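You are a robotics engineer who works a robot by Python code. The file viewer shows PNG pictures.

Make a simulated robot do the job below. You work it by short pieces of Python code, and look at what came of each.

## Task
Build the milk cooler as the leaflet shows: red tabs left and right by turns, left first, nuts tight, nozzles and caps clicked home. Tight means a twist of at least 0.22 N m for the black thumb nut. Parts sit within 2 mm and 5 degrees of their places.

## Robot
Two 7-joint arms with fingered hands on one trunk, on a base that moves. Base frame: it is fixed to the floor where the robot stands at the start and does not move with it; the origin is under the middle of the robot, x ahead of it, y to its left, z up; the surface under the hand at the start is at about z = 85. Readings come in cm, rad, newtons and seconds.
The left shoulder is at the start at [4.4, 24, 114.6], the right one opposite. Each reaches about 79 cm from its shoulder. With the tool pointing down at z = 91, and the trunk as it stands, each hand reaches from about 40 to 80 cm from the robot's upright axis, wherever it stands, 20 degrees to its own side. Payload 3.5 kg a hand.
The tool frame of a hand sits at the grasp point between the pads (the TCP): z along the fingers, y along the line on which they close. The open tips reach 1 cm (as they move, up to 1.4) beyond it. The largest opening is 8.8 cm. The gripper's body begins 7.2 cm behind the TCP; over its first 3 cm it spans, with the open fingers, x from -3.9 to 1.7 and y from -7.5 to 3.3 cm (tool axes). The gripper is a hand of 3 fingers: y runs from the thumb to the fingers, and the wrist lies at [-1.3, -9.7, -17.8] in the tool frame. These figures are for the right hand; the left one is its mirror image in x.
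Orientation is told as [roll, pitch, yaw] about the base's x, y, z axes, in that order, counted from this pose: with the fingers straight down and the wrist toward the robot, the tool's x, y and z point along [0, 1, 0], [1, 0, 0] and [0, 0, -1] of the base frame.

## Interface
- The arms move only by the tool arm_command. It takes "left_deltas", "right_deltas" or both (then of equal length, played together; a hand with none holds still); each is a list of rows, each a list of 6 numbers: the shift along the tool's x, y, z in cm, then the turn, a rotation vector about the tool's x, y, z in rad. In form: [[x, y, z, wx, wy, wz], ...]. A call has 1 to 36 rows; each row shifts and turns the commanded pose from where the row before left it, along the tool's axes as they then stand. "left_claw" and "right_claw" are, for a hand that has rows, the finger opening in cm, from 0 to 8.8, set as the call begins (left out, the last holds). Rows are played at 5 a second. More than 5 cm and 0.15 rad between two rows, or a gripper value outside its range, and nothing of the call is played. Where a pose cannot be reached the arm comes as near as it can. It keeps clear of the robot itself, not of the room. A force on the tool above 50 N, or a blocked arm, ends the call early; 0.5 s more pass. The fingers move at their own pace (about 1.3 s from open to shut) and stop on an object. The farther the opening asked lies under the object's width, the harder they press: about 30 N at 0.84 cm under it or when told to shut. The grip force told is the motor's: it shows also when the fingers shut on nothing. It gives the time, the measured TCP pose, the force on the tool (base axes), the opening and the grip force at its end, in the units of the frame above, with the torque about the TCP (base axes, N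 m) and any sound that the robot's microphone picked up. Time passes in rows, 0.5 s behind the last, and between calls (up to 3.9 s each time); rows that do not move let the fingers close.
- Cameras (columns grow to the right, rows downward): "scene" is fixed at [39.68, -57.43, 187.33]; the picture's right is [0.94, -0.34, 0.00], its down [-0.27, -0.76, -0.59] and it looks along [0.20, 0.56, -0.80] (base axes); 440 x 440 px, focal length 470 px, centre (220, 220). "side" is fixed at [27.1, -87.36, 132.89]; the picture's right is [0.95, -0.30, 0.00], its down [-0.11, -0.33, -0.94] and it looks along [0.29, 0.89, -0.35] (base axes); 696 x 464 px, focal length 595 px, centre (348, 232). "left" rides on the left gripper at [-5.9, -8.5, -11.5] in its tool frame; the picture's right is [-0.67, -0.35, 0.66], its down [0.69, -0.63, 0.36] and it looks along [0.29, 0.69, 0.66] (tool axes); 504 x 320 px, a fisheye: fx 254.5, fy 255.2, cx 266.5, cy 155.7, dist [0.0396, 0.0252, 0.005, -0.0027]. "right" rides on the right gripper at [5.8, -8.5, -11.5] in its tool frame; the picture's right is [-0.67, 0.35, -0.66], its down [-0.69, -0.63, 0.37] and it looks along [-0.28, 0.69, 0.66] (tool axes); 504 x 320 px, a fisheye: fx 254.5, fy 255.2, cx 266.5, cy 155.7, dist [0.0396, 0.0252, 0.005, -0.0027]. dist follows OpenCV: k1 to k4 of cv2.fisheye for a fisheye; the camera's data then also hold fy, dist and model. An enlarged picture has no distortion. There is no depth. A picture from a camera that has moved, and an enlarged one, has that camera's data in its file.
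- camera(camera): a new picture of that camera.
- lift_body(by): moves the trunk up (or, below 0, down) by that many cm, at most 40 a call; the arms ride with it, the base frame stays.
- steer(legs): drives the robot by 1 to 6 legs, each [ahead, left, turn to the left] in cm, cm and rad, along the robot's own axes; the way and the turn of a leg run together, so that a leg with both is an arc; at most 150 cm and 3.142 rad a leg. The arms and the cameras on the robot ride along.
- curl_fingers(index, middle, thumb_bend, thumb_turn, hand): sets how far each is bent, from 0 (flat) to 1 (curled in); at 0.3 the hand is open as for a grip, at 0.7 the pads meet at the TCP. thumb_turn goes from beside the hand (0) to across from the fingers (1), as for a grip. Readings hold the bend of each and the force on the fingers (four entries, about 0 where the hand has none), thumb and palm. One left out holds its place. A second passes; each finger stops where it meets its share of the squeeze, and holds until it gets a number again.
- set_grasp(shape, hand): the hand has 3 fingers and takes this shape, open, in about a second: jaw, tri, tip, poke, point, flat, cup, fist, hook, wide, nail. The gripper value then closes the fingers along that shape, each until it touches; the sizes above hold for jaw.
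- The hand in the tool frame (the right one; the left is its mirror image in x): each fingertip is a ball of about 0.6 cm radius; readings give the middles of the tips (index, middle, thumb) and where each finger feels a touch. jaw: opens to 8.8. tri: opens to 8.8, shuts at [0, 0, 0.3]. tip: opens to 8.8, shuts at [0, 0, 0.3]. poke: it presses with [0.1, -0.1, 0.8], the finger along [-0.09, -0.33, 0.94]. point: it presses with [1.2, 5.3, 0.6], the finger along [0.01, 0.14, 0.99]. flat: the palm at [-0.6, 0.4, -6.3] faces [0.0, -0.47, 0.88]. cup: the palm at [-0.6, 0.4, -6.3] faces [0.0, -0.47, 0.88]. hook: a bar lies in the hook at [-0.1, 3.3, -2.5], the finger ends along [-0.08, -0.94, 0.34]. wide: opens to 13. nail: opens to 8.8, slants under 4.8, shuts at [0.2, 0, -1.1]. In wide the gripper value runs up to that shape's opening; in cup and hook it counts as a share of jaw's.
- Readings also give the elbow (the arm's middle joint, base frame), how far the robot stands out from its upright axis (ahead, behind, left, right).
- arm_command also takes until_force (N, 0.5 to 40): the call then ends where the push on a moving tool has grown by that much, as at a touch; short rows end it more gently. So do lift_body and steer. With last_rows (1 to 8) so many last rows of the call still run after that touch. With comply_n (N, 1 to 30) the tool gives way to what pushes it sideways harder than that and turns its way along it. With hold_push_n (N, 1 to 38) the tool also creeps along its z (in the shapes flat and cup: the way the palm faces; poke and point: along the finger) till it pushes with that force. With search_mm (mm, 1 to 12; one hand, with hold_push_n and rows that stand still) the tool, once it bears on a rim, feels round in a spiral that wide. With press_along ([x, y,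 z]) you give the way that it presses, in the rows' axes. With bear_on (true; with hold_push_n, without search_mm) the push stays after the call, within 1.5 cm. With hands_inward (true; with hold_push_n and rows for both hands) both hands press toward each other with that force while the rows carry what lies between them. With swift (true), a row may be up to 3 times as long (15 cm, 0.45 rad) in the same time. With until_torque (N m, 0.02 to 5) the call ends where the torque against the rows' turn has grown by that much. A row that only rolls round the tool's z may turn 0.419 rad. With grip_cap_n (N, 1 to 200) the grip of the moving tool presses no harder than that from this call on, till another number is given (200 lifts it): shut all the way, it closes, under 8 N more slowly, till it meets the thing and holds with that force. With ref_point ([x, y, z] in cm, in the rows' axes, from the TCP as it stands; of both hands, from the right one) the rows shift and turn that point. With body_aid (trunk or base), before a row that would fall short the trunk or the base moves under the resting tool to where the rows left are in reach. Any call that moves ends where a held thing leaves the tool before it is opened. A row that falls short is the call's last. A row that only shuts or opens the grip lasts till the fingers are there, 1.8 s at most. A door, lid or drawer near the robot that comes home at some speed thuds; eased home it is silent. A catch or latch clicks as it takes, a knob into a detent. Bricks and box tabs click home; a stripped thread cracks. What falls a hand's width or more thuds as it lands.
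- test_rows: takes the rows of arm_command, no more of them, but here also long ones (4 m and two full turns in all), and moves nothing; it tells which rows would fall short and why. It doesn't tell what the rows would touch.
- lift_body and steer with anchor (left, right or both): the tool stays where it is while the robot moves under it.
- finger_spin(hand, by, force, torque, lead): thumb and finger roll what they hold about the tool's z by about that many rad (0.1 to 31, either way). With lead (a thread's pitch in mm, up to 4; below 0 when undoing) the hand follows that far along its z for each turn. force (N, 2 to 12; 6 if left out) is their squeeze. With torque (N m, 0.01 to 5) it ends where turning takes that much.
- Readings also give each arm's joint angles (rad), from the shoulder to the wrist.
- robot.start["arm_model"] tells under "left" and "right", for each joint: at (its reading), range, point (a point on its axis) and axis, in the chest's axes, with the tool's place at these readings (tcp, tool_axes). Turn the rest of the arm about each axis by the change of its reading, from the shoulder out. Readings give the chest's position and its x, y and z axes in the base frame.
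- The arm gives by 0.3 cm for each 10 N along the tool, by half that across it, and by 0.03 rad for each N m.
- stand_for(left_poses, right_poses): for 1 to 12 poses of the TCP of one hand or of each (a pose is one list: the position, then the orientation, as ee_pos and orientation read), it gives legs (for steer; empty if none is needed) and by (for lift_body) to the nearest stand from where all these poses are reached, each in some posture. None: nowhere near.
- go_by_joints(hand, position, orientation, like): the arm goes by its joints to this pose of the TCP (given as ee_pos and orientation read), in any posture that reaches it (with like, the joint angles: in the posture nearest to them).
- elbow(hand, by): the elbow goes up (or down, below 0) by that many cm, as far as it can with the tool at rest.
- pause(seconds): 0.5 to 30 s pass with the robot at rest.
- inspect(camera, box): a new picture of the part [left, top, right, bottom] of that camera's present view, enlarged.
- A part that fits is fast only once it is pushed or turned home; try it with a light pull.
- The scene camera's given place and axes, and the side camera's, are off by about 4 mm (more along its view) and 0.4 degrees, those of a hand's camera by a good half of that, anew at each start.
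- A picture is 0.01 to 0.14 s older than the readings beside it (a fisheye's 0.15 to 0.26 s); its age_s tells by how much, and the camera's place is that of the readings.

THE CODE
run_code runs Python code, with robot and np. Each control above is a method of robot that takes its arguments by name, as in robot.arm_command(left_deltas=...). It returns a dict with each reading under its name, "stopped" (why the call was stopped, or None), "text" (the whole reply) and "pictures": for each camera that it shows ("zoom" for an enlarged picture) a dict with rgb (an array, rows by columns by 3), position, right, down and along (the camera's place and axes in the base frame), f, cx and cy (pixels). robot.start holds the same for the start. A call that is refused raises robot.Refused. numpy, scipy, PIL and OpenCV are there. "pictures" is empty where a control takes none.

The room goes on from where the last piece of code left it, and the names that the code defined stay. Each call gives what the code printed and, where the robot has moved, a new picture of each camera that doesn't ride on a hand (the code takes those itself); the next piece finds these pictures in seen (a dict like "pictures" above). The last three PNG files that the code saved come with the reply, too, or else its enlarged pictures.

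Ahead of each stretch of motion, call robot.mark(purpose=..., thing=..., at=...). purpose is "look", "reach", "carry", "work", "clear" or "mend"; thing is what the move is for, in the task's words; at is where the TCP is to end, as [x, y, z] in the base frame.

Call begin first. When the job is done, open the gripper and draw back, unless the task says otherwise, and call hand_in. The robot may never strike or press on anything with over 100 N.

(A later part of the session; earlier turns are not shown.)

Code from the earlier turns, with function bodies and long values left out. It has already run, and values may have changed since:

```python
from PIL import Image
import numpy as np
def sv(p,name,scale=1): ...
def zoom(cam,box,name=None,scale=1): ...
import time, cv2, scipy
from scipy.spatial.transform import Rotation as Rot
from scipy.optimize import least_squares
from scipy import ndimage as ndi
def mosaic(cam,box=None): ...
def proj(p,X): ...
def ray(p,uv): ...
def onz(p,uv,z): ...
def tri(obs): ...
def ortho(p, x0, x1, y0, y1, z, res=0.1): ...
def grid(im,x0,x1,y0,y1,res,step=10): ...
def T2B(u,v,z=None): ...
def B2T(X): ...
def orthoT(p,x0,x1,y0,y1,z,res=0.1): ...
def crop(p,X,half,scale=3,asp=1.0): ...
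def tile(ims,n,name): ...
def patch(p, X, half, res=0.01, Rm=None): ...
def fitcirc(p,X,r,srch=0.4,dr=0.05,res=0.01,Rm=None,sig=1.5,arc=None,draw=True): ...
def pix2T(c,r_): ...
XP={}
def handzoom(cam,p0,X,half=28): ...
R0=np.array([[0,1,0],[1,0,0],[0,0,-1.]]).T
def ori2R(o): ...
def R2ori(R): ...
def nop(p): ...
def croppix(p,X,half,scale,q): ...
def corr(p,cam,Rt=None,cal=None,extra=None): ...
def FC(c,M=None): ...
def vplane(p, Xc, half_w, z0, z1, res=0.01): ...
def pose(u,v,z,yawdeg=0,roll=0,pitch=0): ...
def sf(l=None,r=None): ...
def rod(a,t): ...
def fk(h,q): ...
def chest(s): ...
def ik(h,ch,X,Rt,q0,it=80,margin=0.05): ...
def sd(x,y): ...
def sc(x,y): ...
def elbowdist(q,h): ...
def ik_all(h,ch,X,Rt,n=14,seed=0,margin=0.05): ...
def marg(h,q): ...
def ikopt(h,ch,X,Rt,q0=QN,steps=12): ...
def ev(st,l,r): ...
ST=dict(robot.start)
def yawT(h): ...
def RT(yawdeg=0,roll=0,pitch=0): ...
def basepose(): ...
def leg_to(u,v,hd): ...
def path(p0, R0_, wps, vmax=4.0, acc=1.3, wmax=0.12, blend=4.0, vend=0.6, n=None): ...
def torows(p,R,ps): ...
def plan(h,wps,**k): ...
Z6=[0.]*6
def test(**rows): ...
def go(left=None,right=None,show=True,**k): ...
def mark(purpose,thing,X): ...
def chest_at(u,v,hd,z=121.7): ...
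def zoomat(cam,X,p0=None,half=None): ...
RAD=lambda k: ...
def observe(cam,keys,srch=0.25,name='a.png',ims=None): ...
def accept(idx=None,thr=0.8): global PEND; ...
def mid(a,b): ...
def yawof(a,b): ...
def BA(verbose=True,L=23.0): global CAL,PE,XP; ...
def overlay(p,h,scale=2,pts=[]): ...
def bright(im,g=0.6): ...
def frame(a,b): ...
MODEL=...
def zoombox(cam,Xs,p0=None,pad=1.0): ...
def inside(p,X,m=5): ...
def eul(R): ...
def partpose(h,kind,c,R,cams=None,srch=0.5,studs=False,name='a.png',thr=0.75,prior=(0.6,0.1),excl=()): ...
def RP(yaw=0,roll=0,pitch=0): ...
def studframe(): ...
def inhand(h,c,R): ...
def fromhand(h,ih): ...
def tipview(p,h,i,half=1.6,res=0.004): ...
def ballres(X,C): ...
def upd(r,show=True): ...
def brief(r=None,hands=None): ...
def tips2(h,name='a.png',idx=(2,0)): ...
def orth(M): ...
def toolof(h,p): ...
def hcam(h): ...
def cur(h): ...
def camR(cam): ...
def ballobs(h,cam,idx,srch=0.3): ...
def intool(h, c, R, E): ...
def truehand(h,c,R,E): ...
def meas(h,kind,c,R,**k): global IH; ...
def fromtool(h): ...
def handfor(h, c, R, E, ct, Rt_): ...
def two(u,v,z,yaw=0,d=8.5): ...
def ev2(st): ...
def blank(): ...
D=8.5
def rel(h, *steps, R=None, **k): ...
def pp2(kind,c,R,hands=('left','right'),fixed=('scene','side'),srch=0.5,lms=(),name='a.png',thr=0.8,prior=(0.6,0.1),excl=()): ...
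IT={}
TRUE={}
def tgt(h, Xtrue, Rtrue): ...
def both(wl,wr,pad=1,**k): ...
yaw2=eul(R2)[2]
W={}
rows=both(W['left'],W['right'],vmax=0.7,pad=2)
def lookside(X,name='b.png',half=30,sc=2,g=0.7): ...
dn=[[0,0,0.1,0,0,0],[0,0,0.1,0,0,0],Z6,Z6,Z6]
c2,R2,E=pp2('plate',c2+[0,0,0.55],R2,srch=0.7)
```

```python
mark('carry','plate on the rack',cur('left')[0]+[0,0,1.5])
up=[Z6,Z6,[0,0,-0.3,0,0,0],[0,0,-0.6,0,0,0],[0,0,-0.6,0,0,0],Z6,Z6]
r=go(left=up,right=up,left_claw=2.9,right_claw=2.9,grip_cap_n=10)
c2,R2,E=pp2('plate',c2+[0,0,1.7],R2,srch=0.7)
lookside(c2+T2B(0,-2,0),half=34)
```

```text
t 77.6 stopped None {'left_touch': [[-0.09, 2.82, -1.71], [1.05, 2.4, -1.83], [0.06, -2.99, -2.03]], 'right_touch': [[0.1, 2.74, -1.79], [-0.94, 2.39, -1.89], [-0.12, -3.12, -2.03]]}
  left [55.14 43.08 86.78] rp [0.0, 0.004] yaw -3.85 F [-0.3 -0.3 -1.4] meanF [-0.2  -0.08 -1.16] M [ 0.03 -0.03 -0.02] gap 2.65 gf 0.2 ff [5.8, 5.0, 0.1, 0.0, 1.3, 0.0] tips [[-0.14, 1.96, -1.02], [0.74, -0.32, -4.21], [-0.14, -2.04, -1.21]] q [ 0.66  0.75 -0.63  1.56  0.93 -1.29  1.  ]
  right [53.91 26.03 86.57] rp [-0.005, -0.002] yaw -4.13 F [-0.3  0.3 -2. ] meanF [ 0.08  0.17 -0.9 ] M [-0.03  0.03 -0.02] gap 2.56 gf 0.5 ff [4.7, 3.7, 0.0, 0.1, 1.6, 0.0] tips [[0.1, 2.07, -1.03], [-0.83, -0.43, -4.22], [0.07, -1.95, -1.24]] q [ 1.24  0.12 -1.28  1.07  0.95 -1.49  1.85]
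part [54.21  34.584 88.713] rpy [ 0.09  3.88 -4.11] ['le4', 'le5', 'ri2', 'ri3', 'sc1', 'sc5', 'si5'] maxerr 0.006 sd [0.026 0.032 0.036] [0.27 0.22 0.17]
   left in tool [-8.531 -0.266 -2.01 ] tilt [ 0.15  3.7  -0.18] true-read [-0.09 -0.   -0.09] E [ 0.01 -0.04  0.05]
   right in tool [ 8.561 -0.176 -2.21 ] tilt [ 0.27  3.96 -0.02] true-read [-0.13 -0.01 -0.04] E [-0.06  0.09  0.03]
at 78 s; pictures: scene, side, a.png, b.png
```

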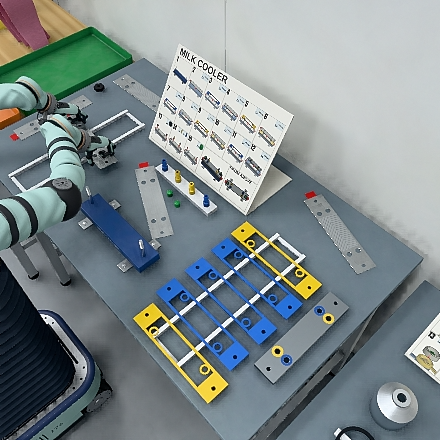

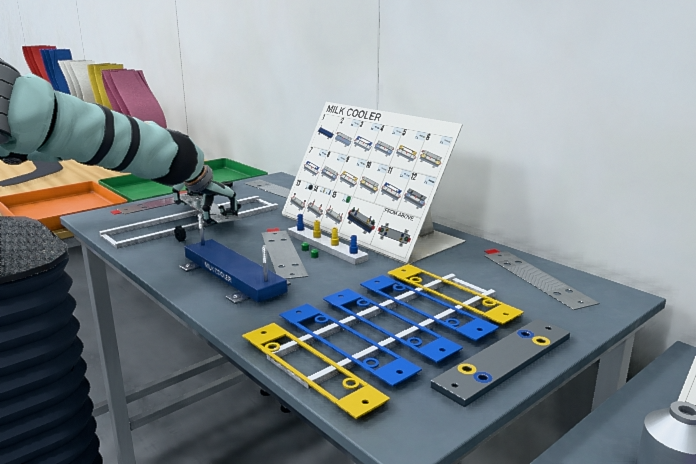

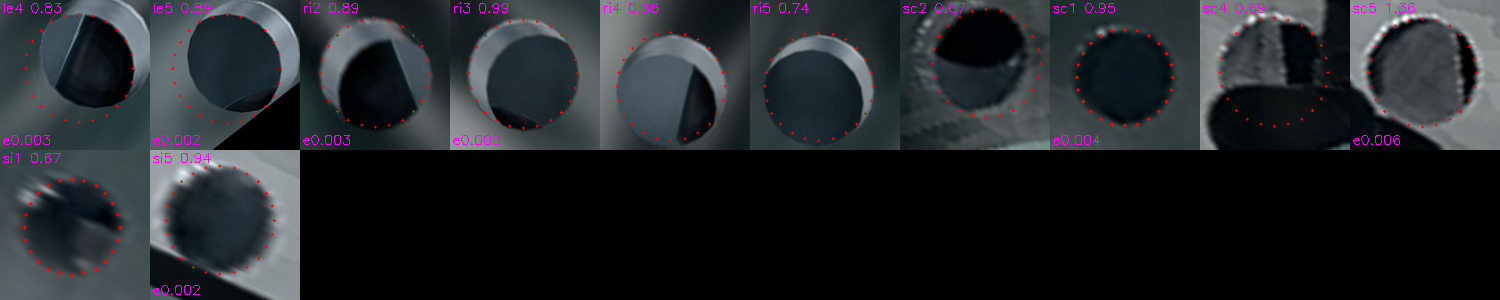

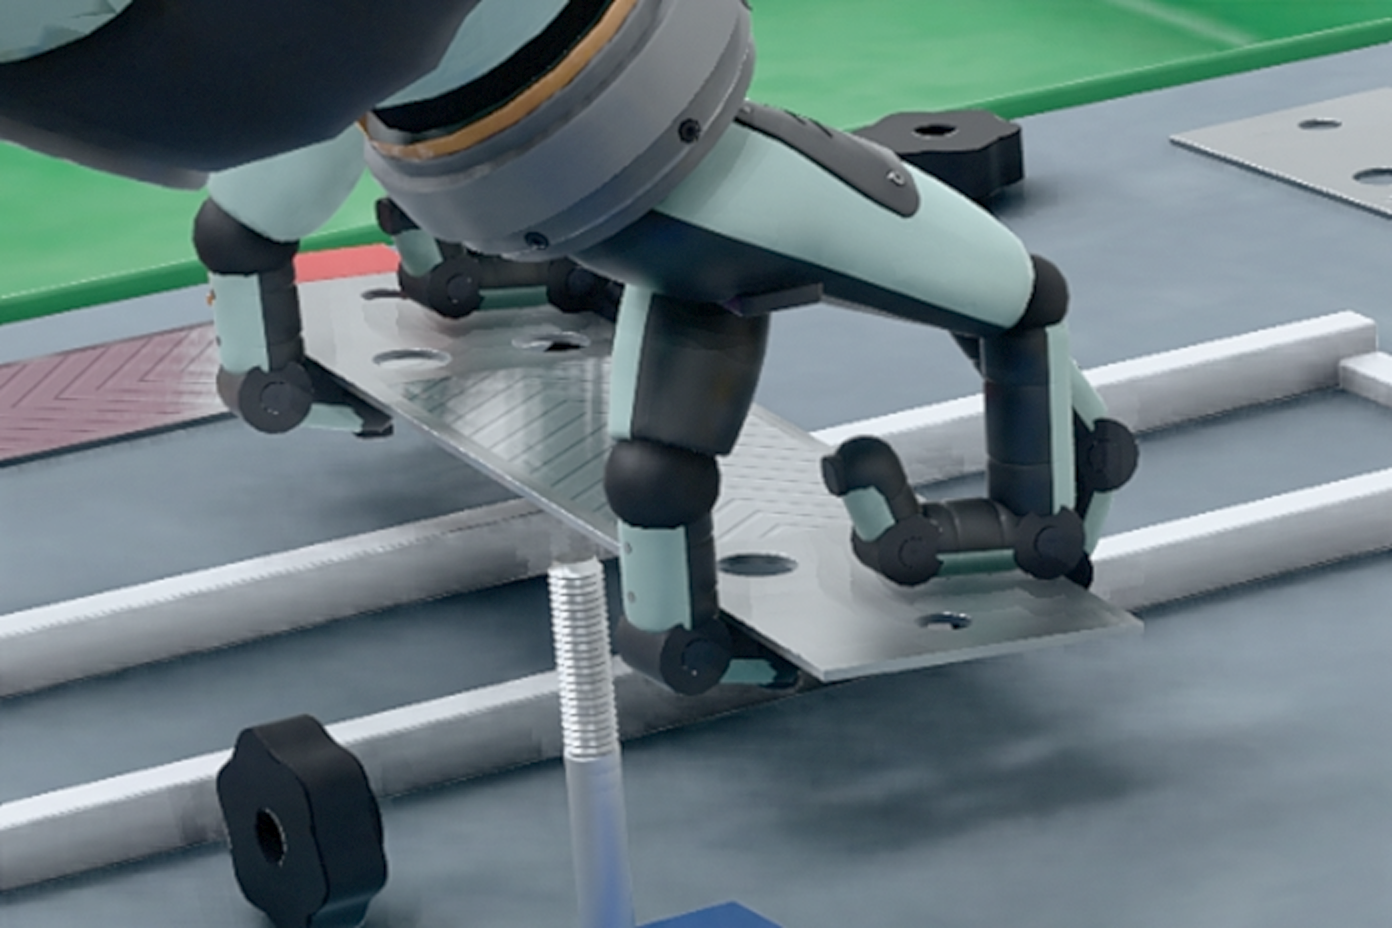

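```python
THK={'plate':0.2,'cover':1.2,'blue':0.27,'yellow':0.27}
def contours(kind):
    # points, outward (into air) normals, tangents, level (0 top, 1 bottom), id
    P=[];N=[];T=[];L=[];I=[];t=THK[kind]
    def add(p,n,i,bottom=True):
        for lv in((0,1) if bottom else(0,)):
            P.append([p[0],p[1],-t*lv]);N.append([n[0],n[1],0]);T.append([-n[1],n[0],0]);L.append(lv);I.append(i)
    mod=MODEL[kind]
    for i,(x,y,r_) in enumerate(mod):
        ring=kind=='cover' and i>1
        for a in np.linspace(0,2*np.pi,36,endpoint=False):
            add((x+r_*np.cos(a),y+r_*np.sin(a)),(-np.cos(a),-np.sin(a)),i,bottom=not ring and kind!='cover')
    for s in(1,-1):
        for y in np.arange(-12.8,12.81,0.25):
            if abs(y)>4: add((s*2.9,y),(s,0),10)
        for x in np.arange(-2.7,2.71,0.15):
            if kind!='plate' or abs(x)>1.5: add((x,s*13.0),(0,s),11)
    return [np.array(a) for a in(P,N,T,L,I)]
CONT={k:contours(k) for k in THK}
def grab(c,R,hands,fixed,pad=0.6):
    views=[]
    for cam in list(hands)+list(fixed):
        p0=hcam(cam) if cam in hands else None
        for sg in(1,-1):
            boxes=[[(sx*2.9,sg*y,0) for sx in(1,-1) for y in(4.5,13)]]
            for b in boxes:
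                Xs=[c+R@np.array(q) for q in b]
                p=zoombox(cam,Xs,p0,pad=pad)
                if p is None: continue
                f=np.sqrt(p['rgb'].astype(np.float32)+6)
                p['g']=[np.stack([ndi.gaussian_filter(f[...,k],1.0,order=o) for k in range(3)],-1) for o in((0,1),(1,0))]
                p['cam']=cam;p['sg']=sg;views.append(p)
    return views
def applyE(p,e):
    q=dict(p);Rm=Rot.from_rotvec(e[3:]).as_matrix();q['position']=p['position']+e[:3]
    for a in['right','down','along']:q[a]=Rm@p[a]
    return q
def efit(kind,c,R,hands=('left','right'),fixed=('scene','side'),w0=0.25,name='a.png',prior=(0.4,0.05),views=None,E0=None,verbose=True,lmobs=()):
    global VIEWS
    hands=list(hands);views=views or grab(c,R,hands,fixed);VIEWS=views
    P,N,T,L,I=CONT[kind];c0,R0_=np.array(c,float),R.copy();nE=len(hands)
    x=np.zeros(6+6*nE)
    if E0 is not None: x[6:]=np.concatenate([E0[h] for h in hands])
    def state(x): return c0+x[:3],Rot.from_rotvec(x[3:6]).as_matrix()@R0_,x[6:].reshape(nE,6)
    def cam_of(p,Es): return applyE(p,Es[hands.index(p['cam'])]) if p['cam'] in hands else p
    for w in [w0,w0,w0*0.7,w0*0.5,0.09,0.06,0.045,0.035]:
        cc,Rr,Es=state(x);M=[]
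        for p in views:
            q=cam_of(p,Es);Xw=cc+P@Rr.T;d=q['position']-Xw;dist=np.linalg.norm(d,axis=1);dl=(d/dist[:,None])@Rr
            facing=(N*dl).sum(1)
            vis=((L==0)|(facing>0.15))&(P[:,1]*p['sg']>0)
            hole=(I<10)&(L==1)
            if hole.any():
                hc=np.array([m[:2] for m in MODEL[kind]])[np.minimum(I,len(MODEL[kind])-1)];hr=np.array([m[2] for m in MODEL[kind]])[np.minimum(I,len(MODEL[kind])-1)]
                up=P[:,:2]+dl[:,:2]/np.maximum(dl[:,2:],0.05)*THK[kind];vis&=~hole|(np.linalg.norm(up-hc,axis=1)<hr-0.05)
            uv=proj(q,Xw);tv=proj(q,Xw+0.01*T@Rr.T)-uv;tv/=np.linalg.norm(tv,axis=1,keepdims=True)+1e-12;nv=np.stack([-tv[:,1],tv[:,0]],1)
            H_,W_=p['rgb'].shape[:2];z=(Xw-q['position'])@q['along'];ppc=q['f']/np.maximum(z,1)
            vis&=(uv[:,0]>4)&(uv[:,0]<W_-4)&(uv[:,1]>4)&(uv[:,1]<H_-4)&(z>1)
            j=np.where(vis)[0]
            if len(j)==0: continue
            s=np.linspace(-1,1,41)[None,:]*np.maximum(w*ppc[j],1.6)[:,None]
            xs=uv[j,0:1]+s*nv[j,0:1]-0.5;ys=uv[j,1:2]+s*nv[j,1:2]-0.5
            gx=cv2.remap(p['g'][0],xs.astype(np.float32),ys.astype(np.float32),cv2.INTER_LINEAR);gy=cv2.remap(p['g'][1],xs.astype(np.float32),ys.astype(np.float32),cv2.INTER_LINEAR)
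            gn=np.linalg.norm(gx*nv[j,0,None,None]+gy*nv[j,1,None,None],axis=-1);gt=np.linalg.norm(gx*tv[j,0,None,None]+gy*tv[j,1,None,None],axis=-1)
            pk=np.zeros_like(gn,bool);pk[:,1:-1]=(gn[:,1:-1]>=gn[:,:-2])&(gn[:,1:-1]>=gn[:,2:])
            sc=np.where(pk&(gn>0.16)&(gt<0.45*gn),np.minimum(gn,1.0)**0.35*np.exp(-np.linspace(-1,1,41)[None,:]**2*1.2),0)
            k=sc.argmax(1);ok=sc.max(1)>0;ar=np.arange(len(j))
            M.append((p,j[ok],(uv[j]+s[ar,k][:,None]*nv[j])[ok],nv[j][ok],ppc[j][ok],len(j)))
        def rr(x,raw=False):
            cc,Rr,Es=state(x);o=[]
            for p,j,m,nv,ppc,_ in M:
                q=cam_of(p,Es);e=((proj(q,cc+P[j]@Rr.T)-m)*nv).sum(1)/ppc
                o.append(e if raw else e/(0.02 if p['cam'] in hands else 0.03))
            return o
        def pri(x):
            cc,Rr,Es=state(x);o=[x[:3]/prior[0],x[3:6]/prior[1],Es[:,:3].ravel()/0.08,Es[:,3:].ravel()/0.001]
            for cam,pos,d,X in lmobs:
                e=Es[hands.index(cam)];o.append(np.cross(X-pos-e[:3],Rot.from_rotvec(e[3:]).apply(d))/0.02)
            return np.concatenate(o)*2.0
        for _ in range(3):
            r0=np.concatenate(rr(x));e0=np.concatenate(rr(x,True));sw=1/np.sqrt(1+(e0/max(0.012,w*0.35))**2)
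            f0=np.concatenate([r0*sw,pri(x)]);J=np.zeros((len(f0),len(x)))
            for a in range(len(x)):
                h_=1e-3 if a%6<3 else 1e-4;xx=x.copy();xx[a]+=h_;J[:,a]=(np.concatenate([np.concatenate(rr(xx))*sw,pri(xx)])-f0)/h_
            x=x-np.linalg.solve(J.T@J,J.T@f0)
    c,R,Es=state(x);er=rr(x,True);sdv=2*np.sqrt(np.diag(np.linalg.inv(J.T@J)));ims=[];inl={}
    for (p,j,m,nv,ppc,n),e in zip(M,er):
        im=bright(p['rgb'],0.75).copy();uv=proj(cam_of(p,Es),c+P[j]@R.T)
        for a,b in zip(uv,e): cv2.circle(im,(int(a[0]),int(a[1])),1,(255,0,0) if abs(b)<0.02 else(255,255,0),-1)
        inl[p['cam'][:2]+'%+d'%p['sg']]='%d/%d'%((abs(e)<0.02).sum(),n);ims.append(cv2.resize(im,(int(im.shape[1]*400/im.shape[0]),400),interpolation=cv2.INTER_AREA))
    if name:
        rows_=[ims[:len(ims)//2],ims[len(ims)//2:]];rows_=[np.hstack(a) for a in rows_ if a];tile(rows_,1,name)
    Ed={h:Es[j] for j,h in enumerate(hands)}
    if verbose: print('part',B2T(c).round(3),'rpy',eul(R).round(2),inl,'sd',sdv[:3].round(3),np.degrees(sdv[3:6]).round(2))
    for h in hands:
        IT[h]=intool(h,c,R,Ed[h]);TRUE[h]=truehand(h,c,R,Ed[h])
        if verbose: print('  ',h,'in tool',IT[h][0].round(3),'tilt',np.degrees(Rot.from_matrix(R0@IT[h][1]).as_euler('xyz')).round(2),'true-read',B2T(TRUE[h][0]-cur(h)[0]).round(2),'E',B2T(Ed[h][:3]).round(2))
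    return c,R,Ed
t=time.time()
c2,R2,E=efit('plate',c2,R2);print(time.time()-t)
c2,R2,E=efit('plate',c2,R2,views=VIEWS,E0=E,w0=0.12)
```

```text
part [54.23  34.606 88.731] rpy [ 0.26  3.83 -4.09] {'le+1': '131/271', 'le-1': '118/139', 'ri+1': '100/165', 'ri-1': '127/273', 'sc+1': '55/269', 'sc-1': '126/290', 'si+1': '80/259', 'si-1': '106/282'} sd [0.007 0.016 0.01 ] [0.04 0.08 0.04]
   left in tool [-8.579 -0.217 -2.174] tilt [ 0.28  3.64 -0.15] true-read [-0.11  0.07 -0.23] E [-0.02  0.03 -0.1 ]
   right in tool [ 8.586 -0.17  -2.165] tilt [ 0.43  3.92 -0.01] true-read [-0.12 -0.01  0.02] E [-0.05  0.09  0.09]
14.824044704437256
part [54.229 34.606 88.731] rpy [ 0.25  3.82 -4.09] {'le+1': '132/271', 'le-1': '120/139', 'ri+1': '99/165', 'ri-1': '132/273', 'sc+1': '57/269', 'sc-1': '124/290', 'si+1': '77/259', 'si-1': '105/282'} sd [0.007 0.017 0.01 ] [0.04 0.08 0.04]
   left in tool [-8.579 -0.217 -2.174] tilt [ 0.27  3.63 -0.16] true-read [-0.11  0.07 -0.23] E [-0.02  0.03 -0.1 ]
   right in tool [ 8.586 -0.171 -2.166] tilt [ 0.42  3.9  -0.02] true-read [-0.12 -0.01  0.02] E [-0.05  0.09  0.09]
at 78 s; pictures: a.png
```

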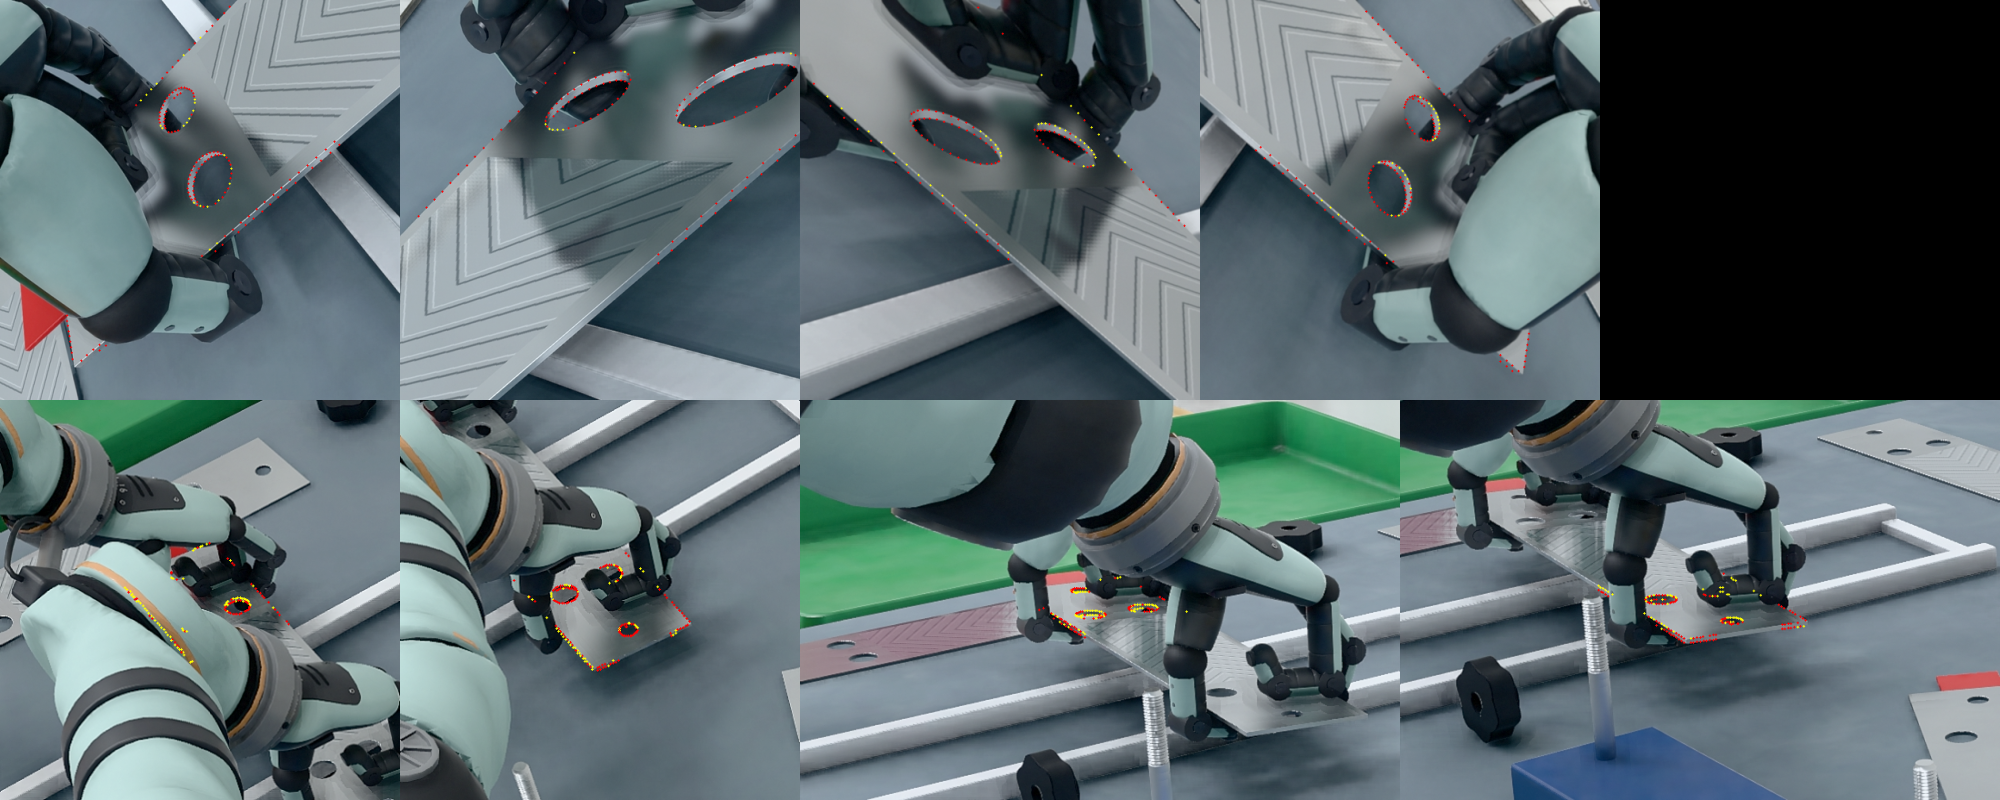

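```python
def carry2(c,R,wps,hands=('left','right'),pad=2,**k):
    ps=path(c,R,wps,**k);rows={}
    for h in hands:
        X,Rh=TRUE[h];t=R.T@(X-c);Ri=R.T@Rh
        rows[h]=torows(X,Rh,[(p+Rp_@t,Rp_@Ri) for p,Rp_ in ps])+[Z6]*pad
    return rows,ps[-1]
cs,Rs=studframe();Rs=RP(eul(Rs)[2]);print(B2T(cs),eul(Rs))
ct=cs+[0,0,0.9]
rows,(ce,Re)=carry2(c2,R2,[(c2+[0,0,4],R2,3),(T2B(50,26,98.6),Rs,6),(ct+[0,0,2.8],Rs,2.0),(ct,Rs)],vmax=2.6,acc=0.6)
print(len(rows['left']))
mark('carry','first plate of the stack',ct+T2B(0,8.5,-2.1))
if test(**rows): r=go(**rows)
c2,R2,E=efit('plate',ce,Re,w0=0.4)
def holeerr(c,R):
    o={k:B2T(c+R@np.array([0,s*11.5,0])-XP[k]).round(3) for k,s in(('SL',1),('SR',-1))};print('hole - stud',o);return o
holeerr(c2,R2)
```

```text
[42.04145179  2.09807496 94.77211534] [ 0.          0.         -0.11465658]
23
test: every row is in reach
t 82.9 stopped None {'left_touch': [[-0.14, 2.69, -1.74], [0.98, 2.5, -1.92], [0.05, -3.01, -2.01]], 'right_touch': [[0.13, 2.65, -1.7], [-0.92, 2.61, -1.93], [0.0, -3.11, -2.05]]}
  left [42.42 10.49 93.49] rp [-0.007, -0.068] yaw -0.01 F [ 0.7  1.8 -0.6] meanF [ 0.27  0.81 -1.36] M [0.02 0.01 0.01] gap 2.66 gf 0.6 ff [5.8, 4.8, 0.0, 0.0, 1.2, 0.1] tips [[-0.14, 1.96, -1.02], [0.61, -0.41, -4.11], [-0.14, -2.04, -1.21]] q [ 0.93  0.09 -1.    1.7   0.88 -2.19  2.04]
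  right [42.43 -6.49 93.52] rp [-0.006, -0.066] yaw -0.30 F [ 0.3 -1.1 -0.7] meanF [-0.11 -0.74 -0.84] M [-0.03 -0.03 -0.01] gap 2.61 gf 0.1 ff [4.4, 3.7, 0.1, 0.0, 1.6, 0.0] tips [[0.1, 2.07, -1.03], [-0.64, -0.31, -4.13], [0.07, -1.95, -1.24]] q [ 0.8   1.31 -1.07  2.26  0.9  -1.35  1.74]
part [42.02   1.963 95.641] rpy [0.16 0.09 0.03] {'le+1': '123/272', 'le-1': '107/141', 'ri+1': '94/165', 'ri-1': '120/274', 'sc+1': '104/269', 'sc-1': '104/288', 'si+1': '113/263', 'si-1': '106/285'} sd [0.006 0.012 0.008] [0.04 0.08 0.04]
   left in tool [-8.591 -0.214 -2.123] tilt [ 0.65  4.04 -0.01] true-read [-0.05  0.04 -0.03] E [ 0.05 -0.05 -0.03]
   right in tool [ 8.567 -0.203 -2.164] tilt [0.43 3.8  0.25] true-read [-0.1  -0.13  0.01] E [-0.06  0.03  0.06]
hole - stud {'SL': array([-0.051, -0.132,  0.901]), 'SR': array([ 0.009, -0.139,  0.836])}
at 83 s; pictures: scene, side, a.png
```

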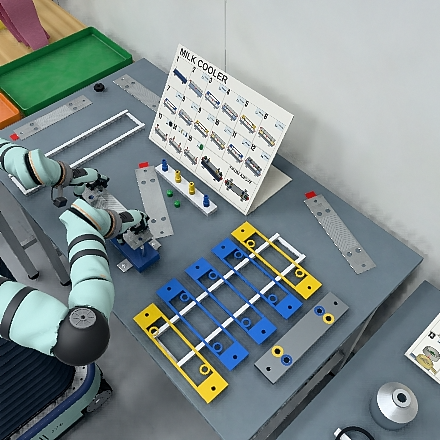

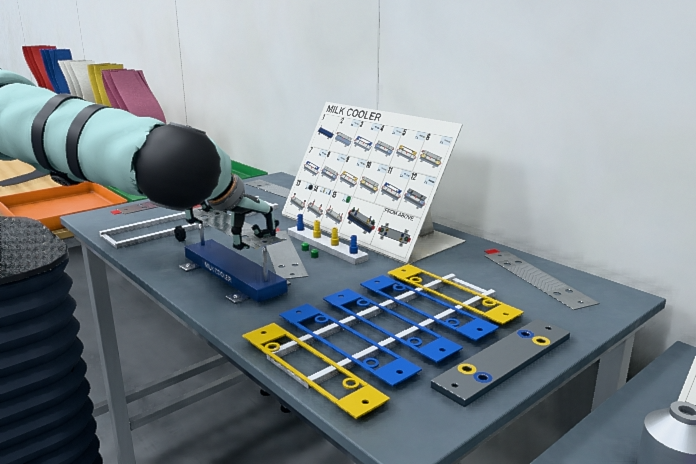

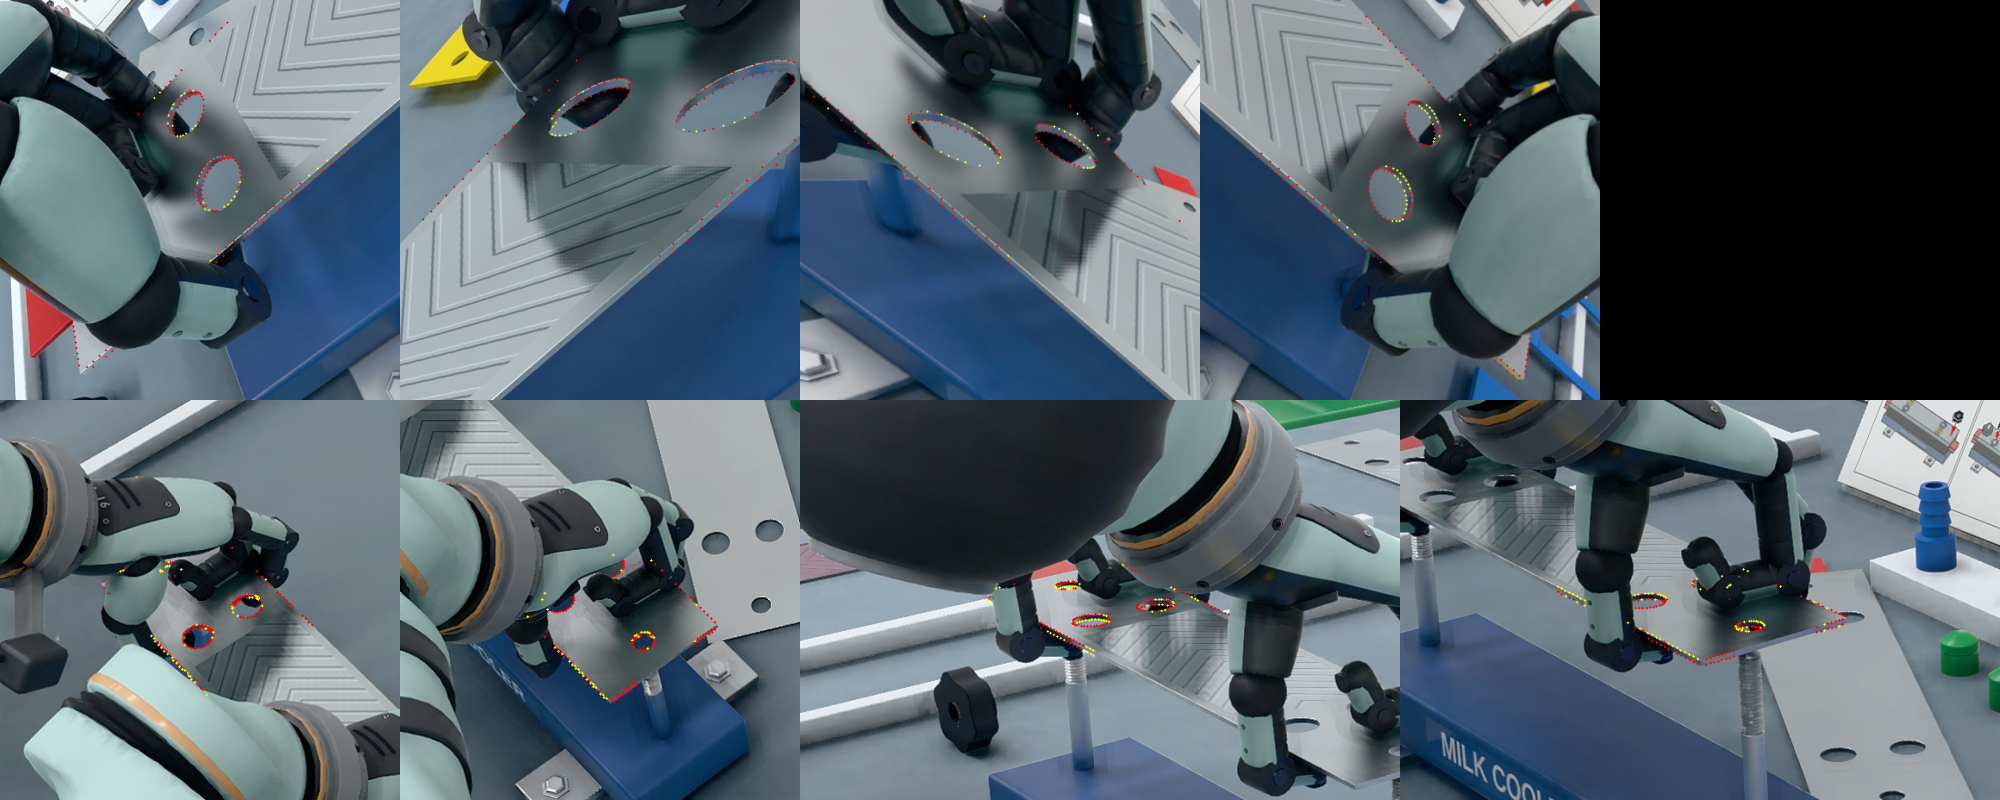

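```python
mark('carry','first plate of the stack',cs+T2B(0,8.5,-5.9))
rows,(ce,Re)=carry2(c2,R2,[(cs+[0,0,0.55],Rs,0.15),(cs+[0,0,-0.9],Rs)],vmax=0.3,acc=0.3,pad=1)
r=go(**rows,until_force=3.5)
c2,R2,E=efit('plate',ce,Re,w0=0.3);holeerr(c2,R2)
```

```text
t 84.6 stopped None {'left_touch': [[-0.13, 2.66, -1.68], [1.02, 2.48, -1.9], [0.0, -3.09, -1.99]], 'right_touch': [[0.09, 2.71, -1.75], [-1.03, 2.58, -1.88], [-0.13, -3.15, -2.1]]}
  left [42.53 10.73 91.68] rp [-0.007, -0.068] yaw -0.01 F [-0.3  2.  -1.4] meanF None M [0.02 0.   0.06] gap 2.66 gf 0.9 ff [5.4, 4.5, 0.0, 0.0, 1.2, 0.0] tips [[-0.14, 1.96, -1.02], [0.61, -0.41, -4.11], [-0.14, -2.04, -1.21]] q [ 0.92  0.11 -1.04  1.68  0.84 -2.12  2.02]
  right [42.43 -6.21 91.63] rp [-0.004, -0.064] yaw -0.30 F [ 0.6 -2.2 -0.9] meanF None M [ 0.01 -0.05 -0.02] gap 2.61 gf 0.1 ff [4.6, 3.8, 0.1, 0.0, 1.7, 0.1] tips [[0.1, 2.07, -1.03], [-0.64, -0.31, -4.13], [0.07, -1.95, -1.24]] q [ 0.77  1.27 -1.08  2.23  0.84 -1.34  1.75]
part [42.063  2.22  93.818] rpy [-0.11  0.09 -0.15] {'le+1': '124/271', 'le-1': '106/141', 'ri+1': '105/166', 'ri-1': '123/274', 'sc+1': '100/269', 'sc-1': '85/288', 'si+1': '93/263', 'si-1': '106/286'} sd [0.006 0.013 0.009] [0.05 0.08 0.04]
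   left in tool [-8.542 -0.242 -2.147] tilt [ 0.37  3.87 -0.16] true-read [-0.08  0.01 -0.06] E [0.09 0.01 0.12]
   right in tool [ 8.545 -0.2   -2.123] tilt [0.1  3.85 0.15] true-read [-0.07 -0.12  0.11] E [-0.07  0.07  0.02]
hole - stud {'SL': array([ 0.029,  0.125, -0.975]), 'SR': array([ 0.013,  0.118, -0.933])}
at 85 s; pictures: scene, side, a.png
```

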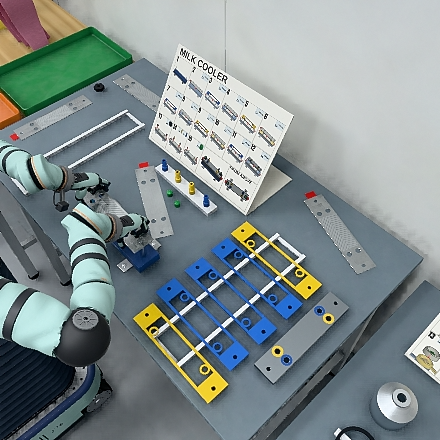

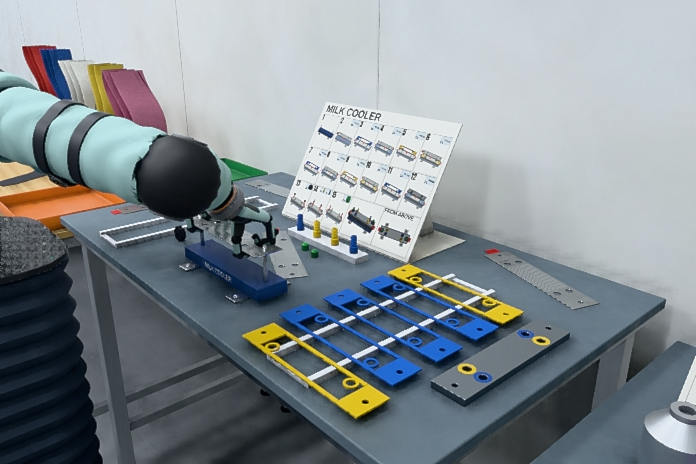

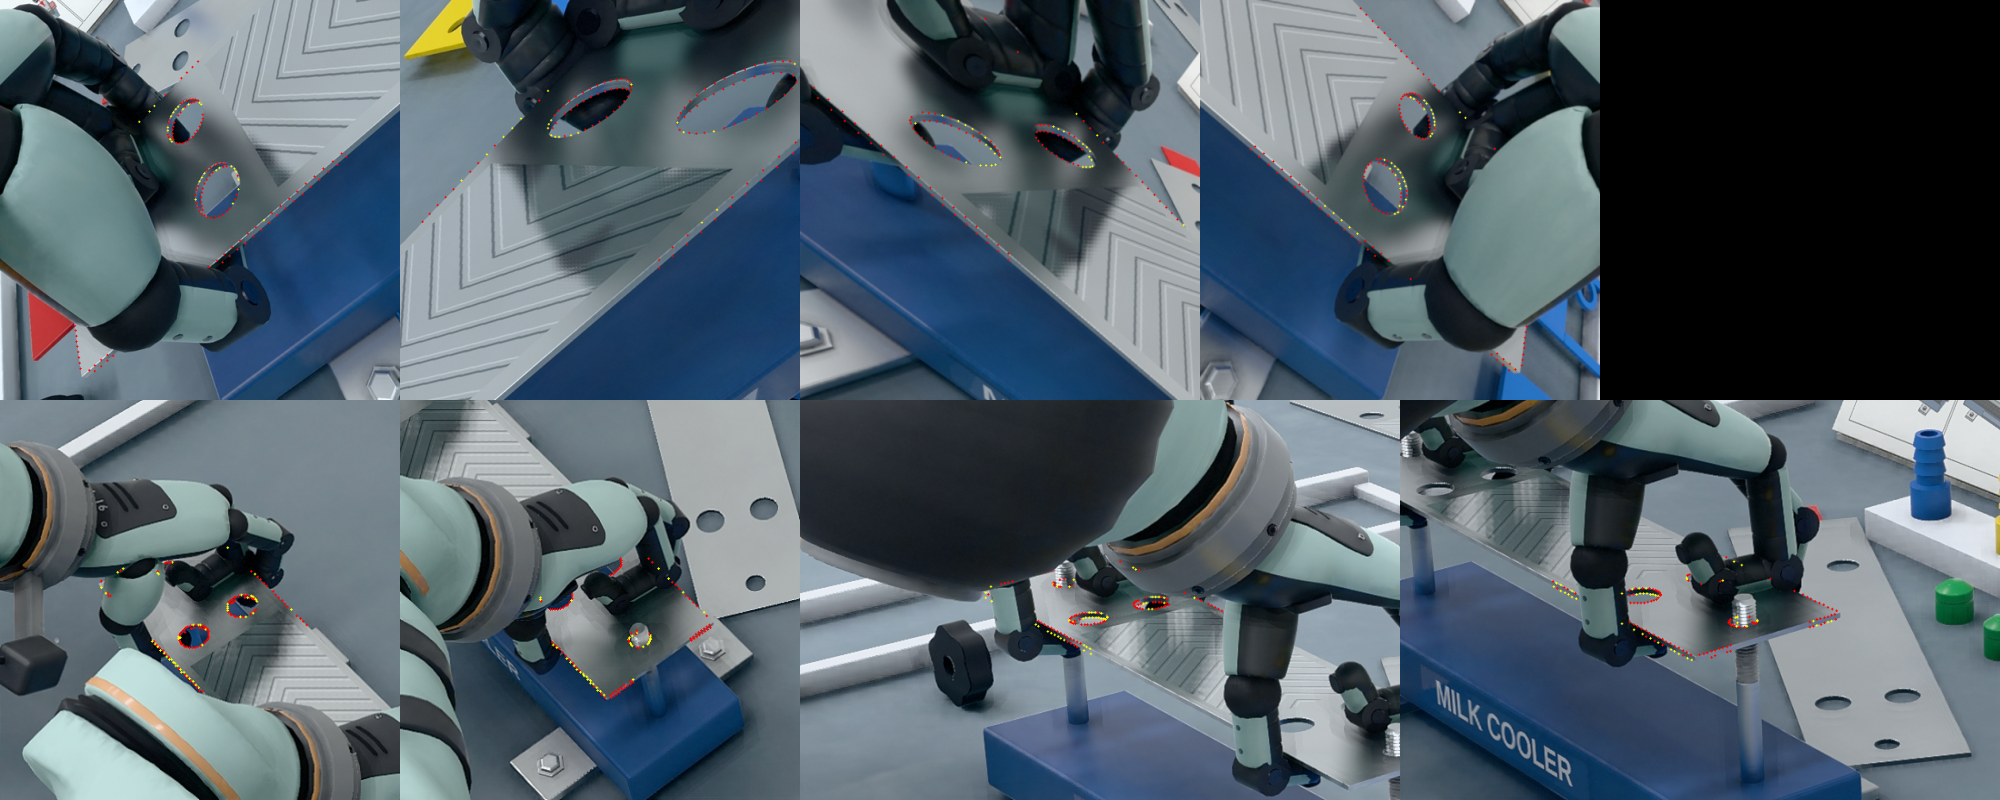

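```python
rows,(ce,Re)=carry2(c2,R2,[(cs+T2B(0,0.04,-3.75),Rs)],vmax=0.7,acc=0.4,pad=0)
r=go(**rows,until_force=5)
if not r['stopped']:
    mark('clear','first plate of the stack',cur('left')[0]+[0,0,7])
    r=go(left=[Z6],right=[Z6],left_claw=5.0,right_claw=5.0,grip_cap_n=7,show=False)
    r=go(left=[Z6,Z6],right=[Z6,Z6],left_claw=7.2,right_claw=7.2)
lookside(cs+[0,0,-4],half=42)
```

```text
t 86.1 stopped None {'left_touch': [[-0.1, 2.68, -1.66], [0.99, 2.49, -1.91], [-0.01, -3.14, -2.01]], 'right_touch': [[0.1, 2.59, -1.65], [-0.98, 2.57, -1.9], [-0.18, -3.1, -2.12]]}
  left [42.46 10.65 88.99] rp [-0.006, -0.069] yaw -0.07 F [-0.  -1.1 -1.5] meanF None M [ 0.06 -0.02 -0.01] gap 2.66 gf 0.7 ff [5.4, 4.5, 0.1, 0.0, 1.4, 0.0] tips [[-0.14, 1.96, -1.02], [0.61, -0.41, -4.11], [-0.14, -2.04, -1.21]] q [ 0.92  0.13 -1.1   1.64  0.78 -2.02  2.02]
  right [42.48 -6.3  89.  ] rp [-0.005, -0.064] yaw -0.12 F [ 0.3  0.3 -1.7] meanF None M [-0.07 -0.02 -0.01] gap 2.61 gf 0.7 ff [4.3, 3.7, 0.0, 0.0, 1.7, 0.0] tips [[0.1, 2.07, -1.03], [-0.81, -0.24, -4.12], [0.07, -1.95, -1.24]] q [ 0.74  1.24 -1.12  2.18  0.75 -1.29  1.75]
t 88.4 stopped None {}
  left [42.45 10.66 88.97] rp [-0.008, -0.069] yaw -0.01 F [ 0.5 -0.2  0.4] meanF [-0.39  0.18 -0.33] M [-0.02 -0.    0.  ] gap 7.17 gf 0.0 ff [0.0, 0.0, 0.0, 0.0, 0.1, 0.1] tips [[0.07, 4.15, 0.27], [0.68, -0.27, -4.0], [0.01, -4.36, 0.33]] q [ 0.92  0.13 -1.1   1.64  0.78 -2.02  2.02]
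  right [42.42 -6.49 88.81] rp [-0.003, -0.066] yaw -0.41 F [0.  0.1 0.1] meanF [-0.44  0.01 -0.33] M [-0.01 -0.03  0.  ] gap 7.22 gf 0.2 ff [0.1, 0.0, 0.1, 0.0, 0.0, 0.0] tips [[-0.01, 4.24, 0.41], [-0.89, -0.25, -3.96], [0.01, -4.19, 0.21]] q [ 0.74  1.24 -1.12  2.17  0.75 -1.29  1.75]
at 88 s; pictures: scene, side, b.png
```

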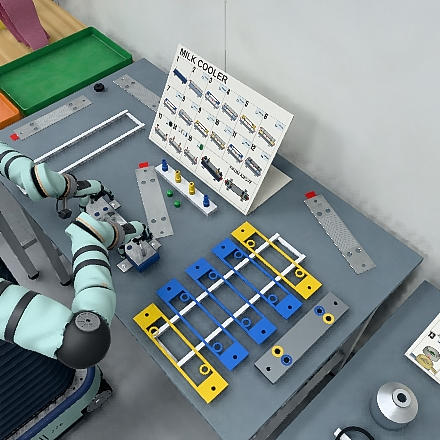

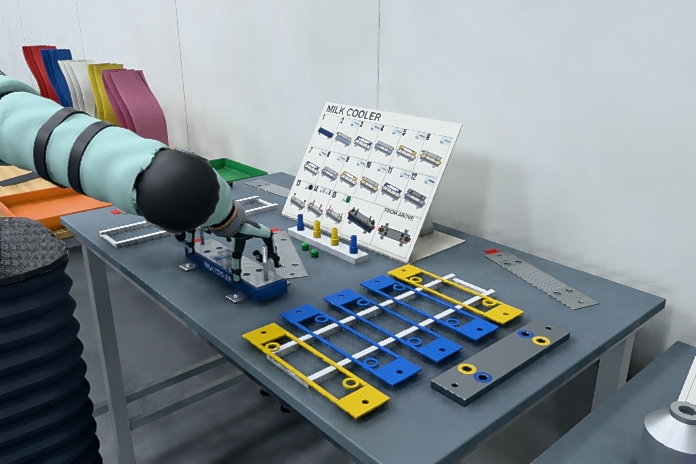

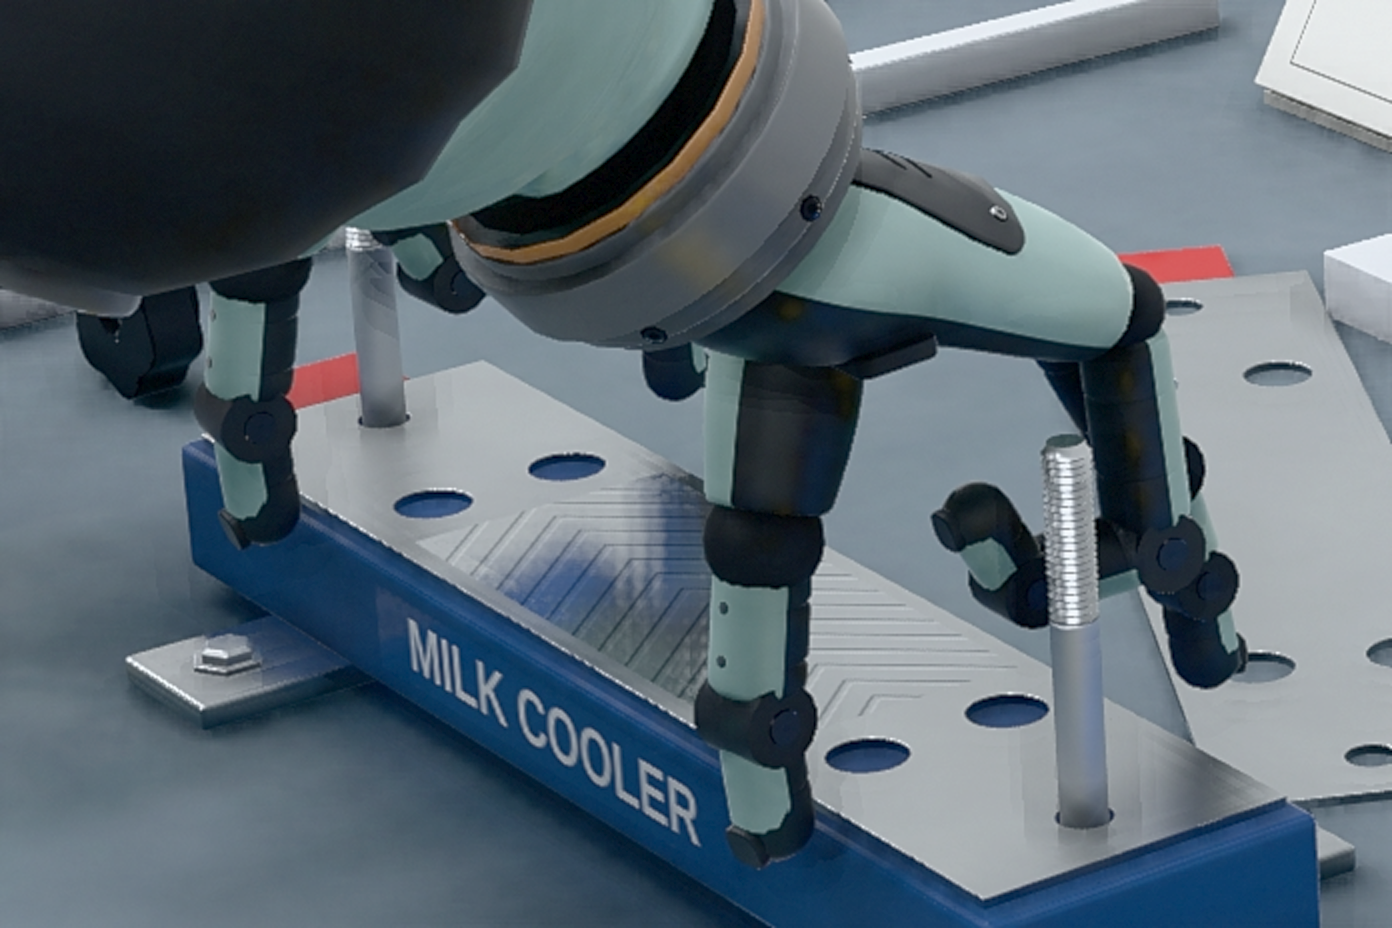

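```python
B2c=mid('B2L','B2R');B2yaw=yawof('B2L','B2R');P3c=mid('P3T','P3E')
d=B2T(XP['P3E']-XP['P3T']);P3yaw=np.degrees(np.arctan2(d[1],d[0]))-90;print(B2T(P3c),P3yaw,B2T(B2c),B2yaw)
Xl,Rl=cur('left');Xr,Rr=cur('right')
wl=[(Xl+[0,0,8],None,4),(T2B(48,34,97),RT(-45),8),(P3c+T2B(-0.5,0,5),RT(P3yaw))]
wr=[(Xr+[0,0,8],None,4),(T2B(48,-26,96),RT(B2yaw),6),(B2c+[0,0,3.2],RT(B2yaw))]
rows=both(wl,wr,vmax=4,pad=0);print(len(rows['left']))
mark('reach','blue gasket',wr[-1][0])
if test(**rows):
    r=go(**rows)
    r=upd(robot.set_grasp(shape='jaw',hand='right'),False)
    cg,Rg,E=efit('blue',B2c,RP(B2yaw),hands=['right'],w0=0.3)
```

```text
[53.8784443  54.87094606 85.24873143] -90.29339282235844 [ 49.99872391 -31.72762723  86.52603646] -0.5726137431039313
18
test: every row is in reach
t 93.1 stopped None {}
  left [53.52 54.74 90.25] rp [0.004, 0.003] yaw -90.31 F [-0.4  0.5 -0.4] meanF None M [-0.01  0.01 -0.03] gap 7.18 gf 0.1 ff [0.0, 0.0, 0.1, 0.0, 0.0, 0.0] tips [[0.07, 4.15, 0.27], [0.68, -0.27, -4.0], [0.01, -4.36, 0.33]] q [ 0.97  0.8  -0.53  0.68  2.28 -1.92 -1.08]
  right [ 50.08 -31.61  89.85] rp [-0.002, -0.002] yaw -0.41 F [0.1 0.6 0.6] meanF None M [ 0.01 -0.01  0.04] gap 7.23 gf 0.1 ff [0.0, 0.1, 0.0, 0.0, 0.1, 0.1] tips [[-0.01, 4.24, 0.41], [-0.89, -0.25, -3.96], [0.01, -4.19, 0.21]] q [ 0.79  1.47 -1.14  1.44  1.58 -0.55  0.42]
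part [ 50.01  -31.723  86.515] rpy [-0.05  0.22 -0.61] {'ri+1': '218/240', 'ri-1': '191/223', 'sc+1': '26/240', 'sc-1': '169/279', 'si+1': '151/236', 'si-1': '251/278'} sd [0.007 0.01  0.008] [0.04 0.09 0.04]
   right in tool [-0.121  0.088  3.435] tilt [ 0.    0.25 -0.23] true-read [-0.16  0.02  0.1 ] E [-0.08  0.14  0.12]
at 94 s; pictures: scene, side, a.png
```

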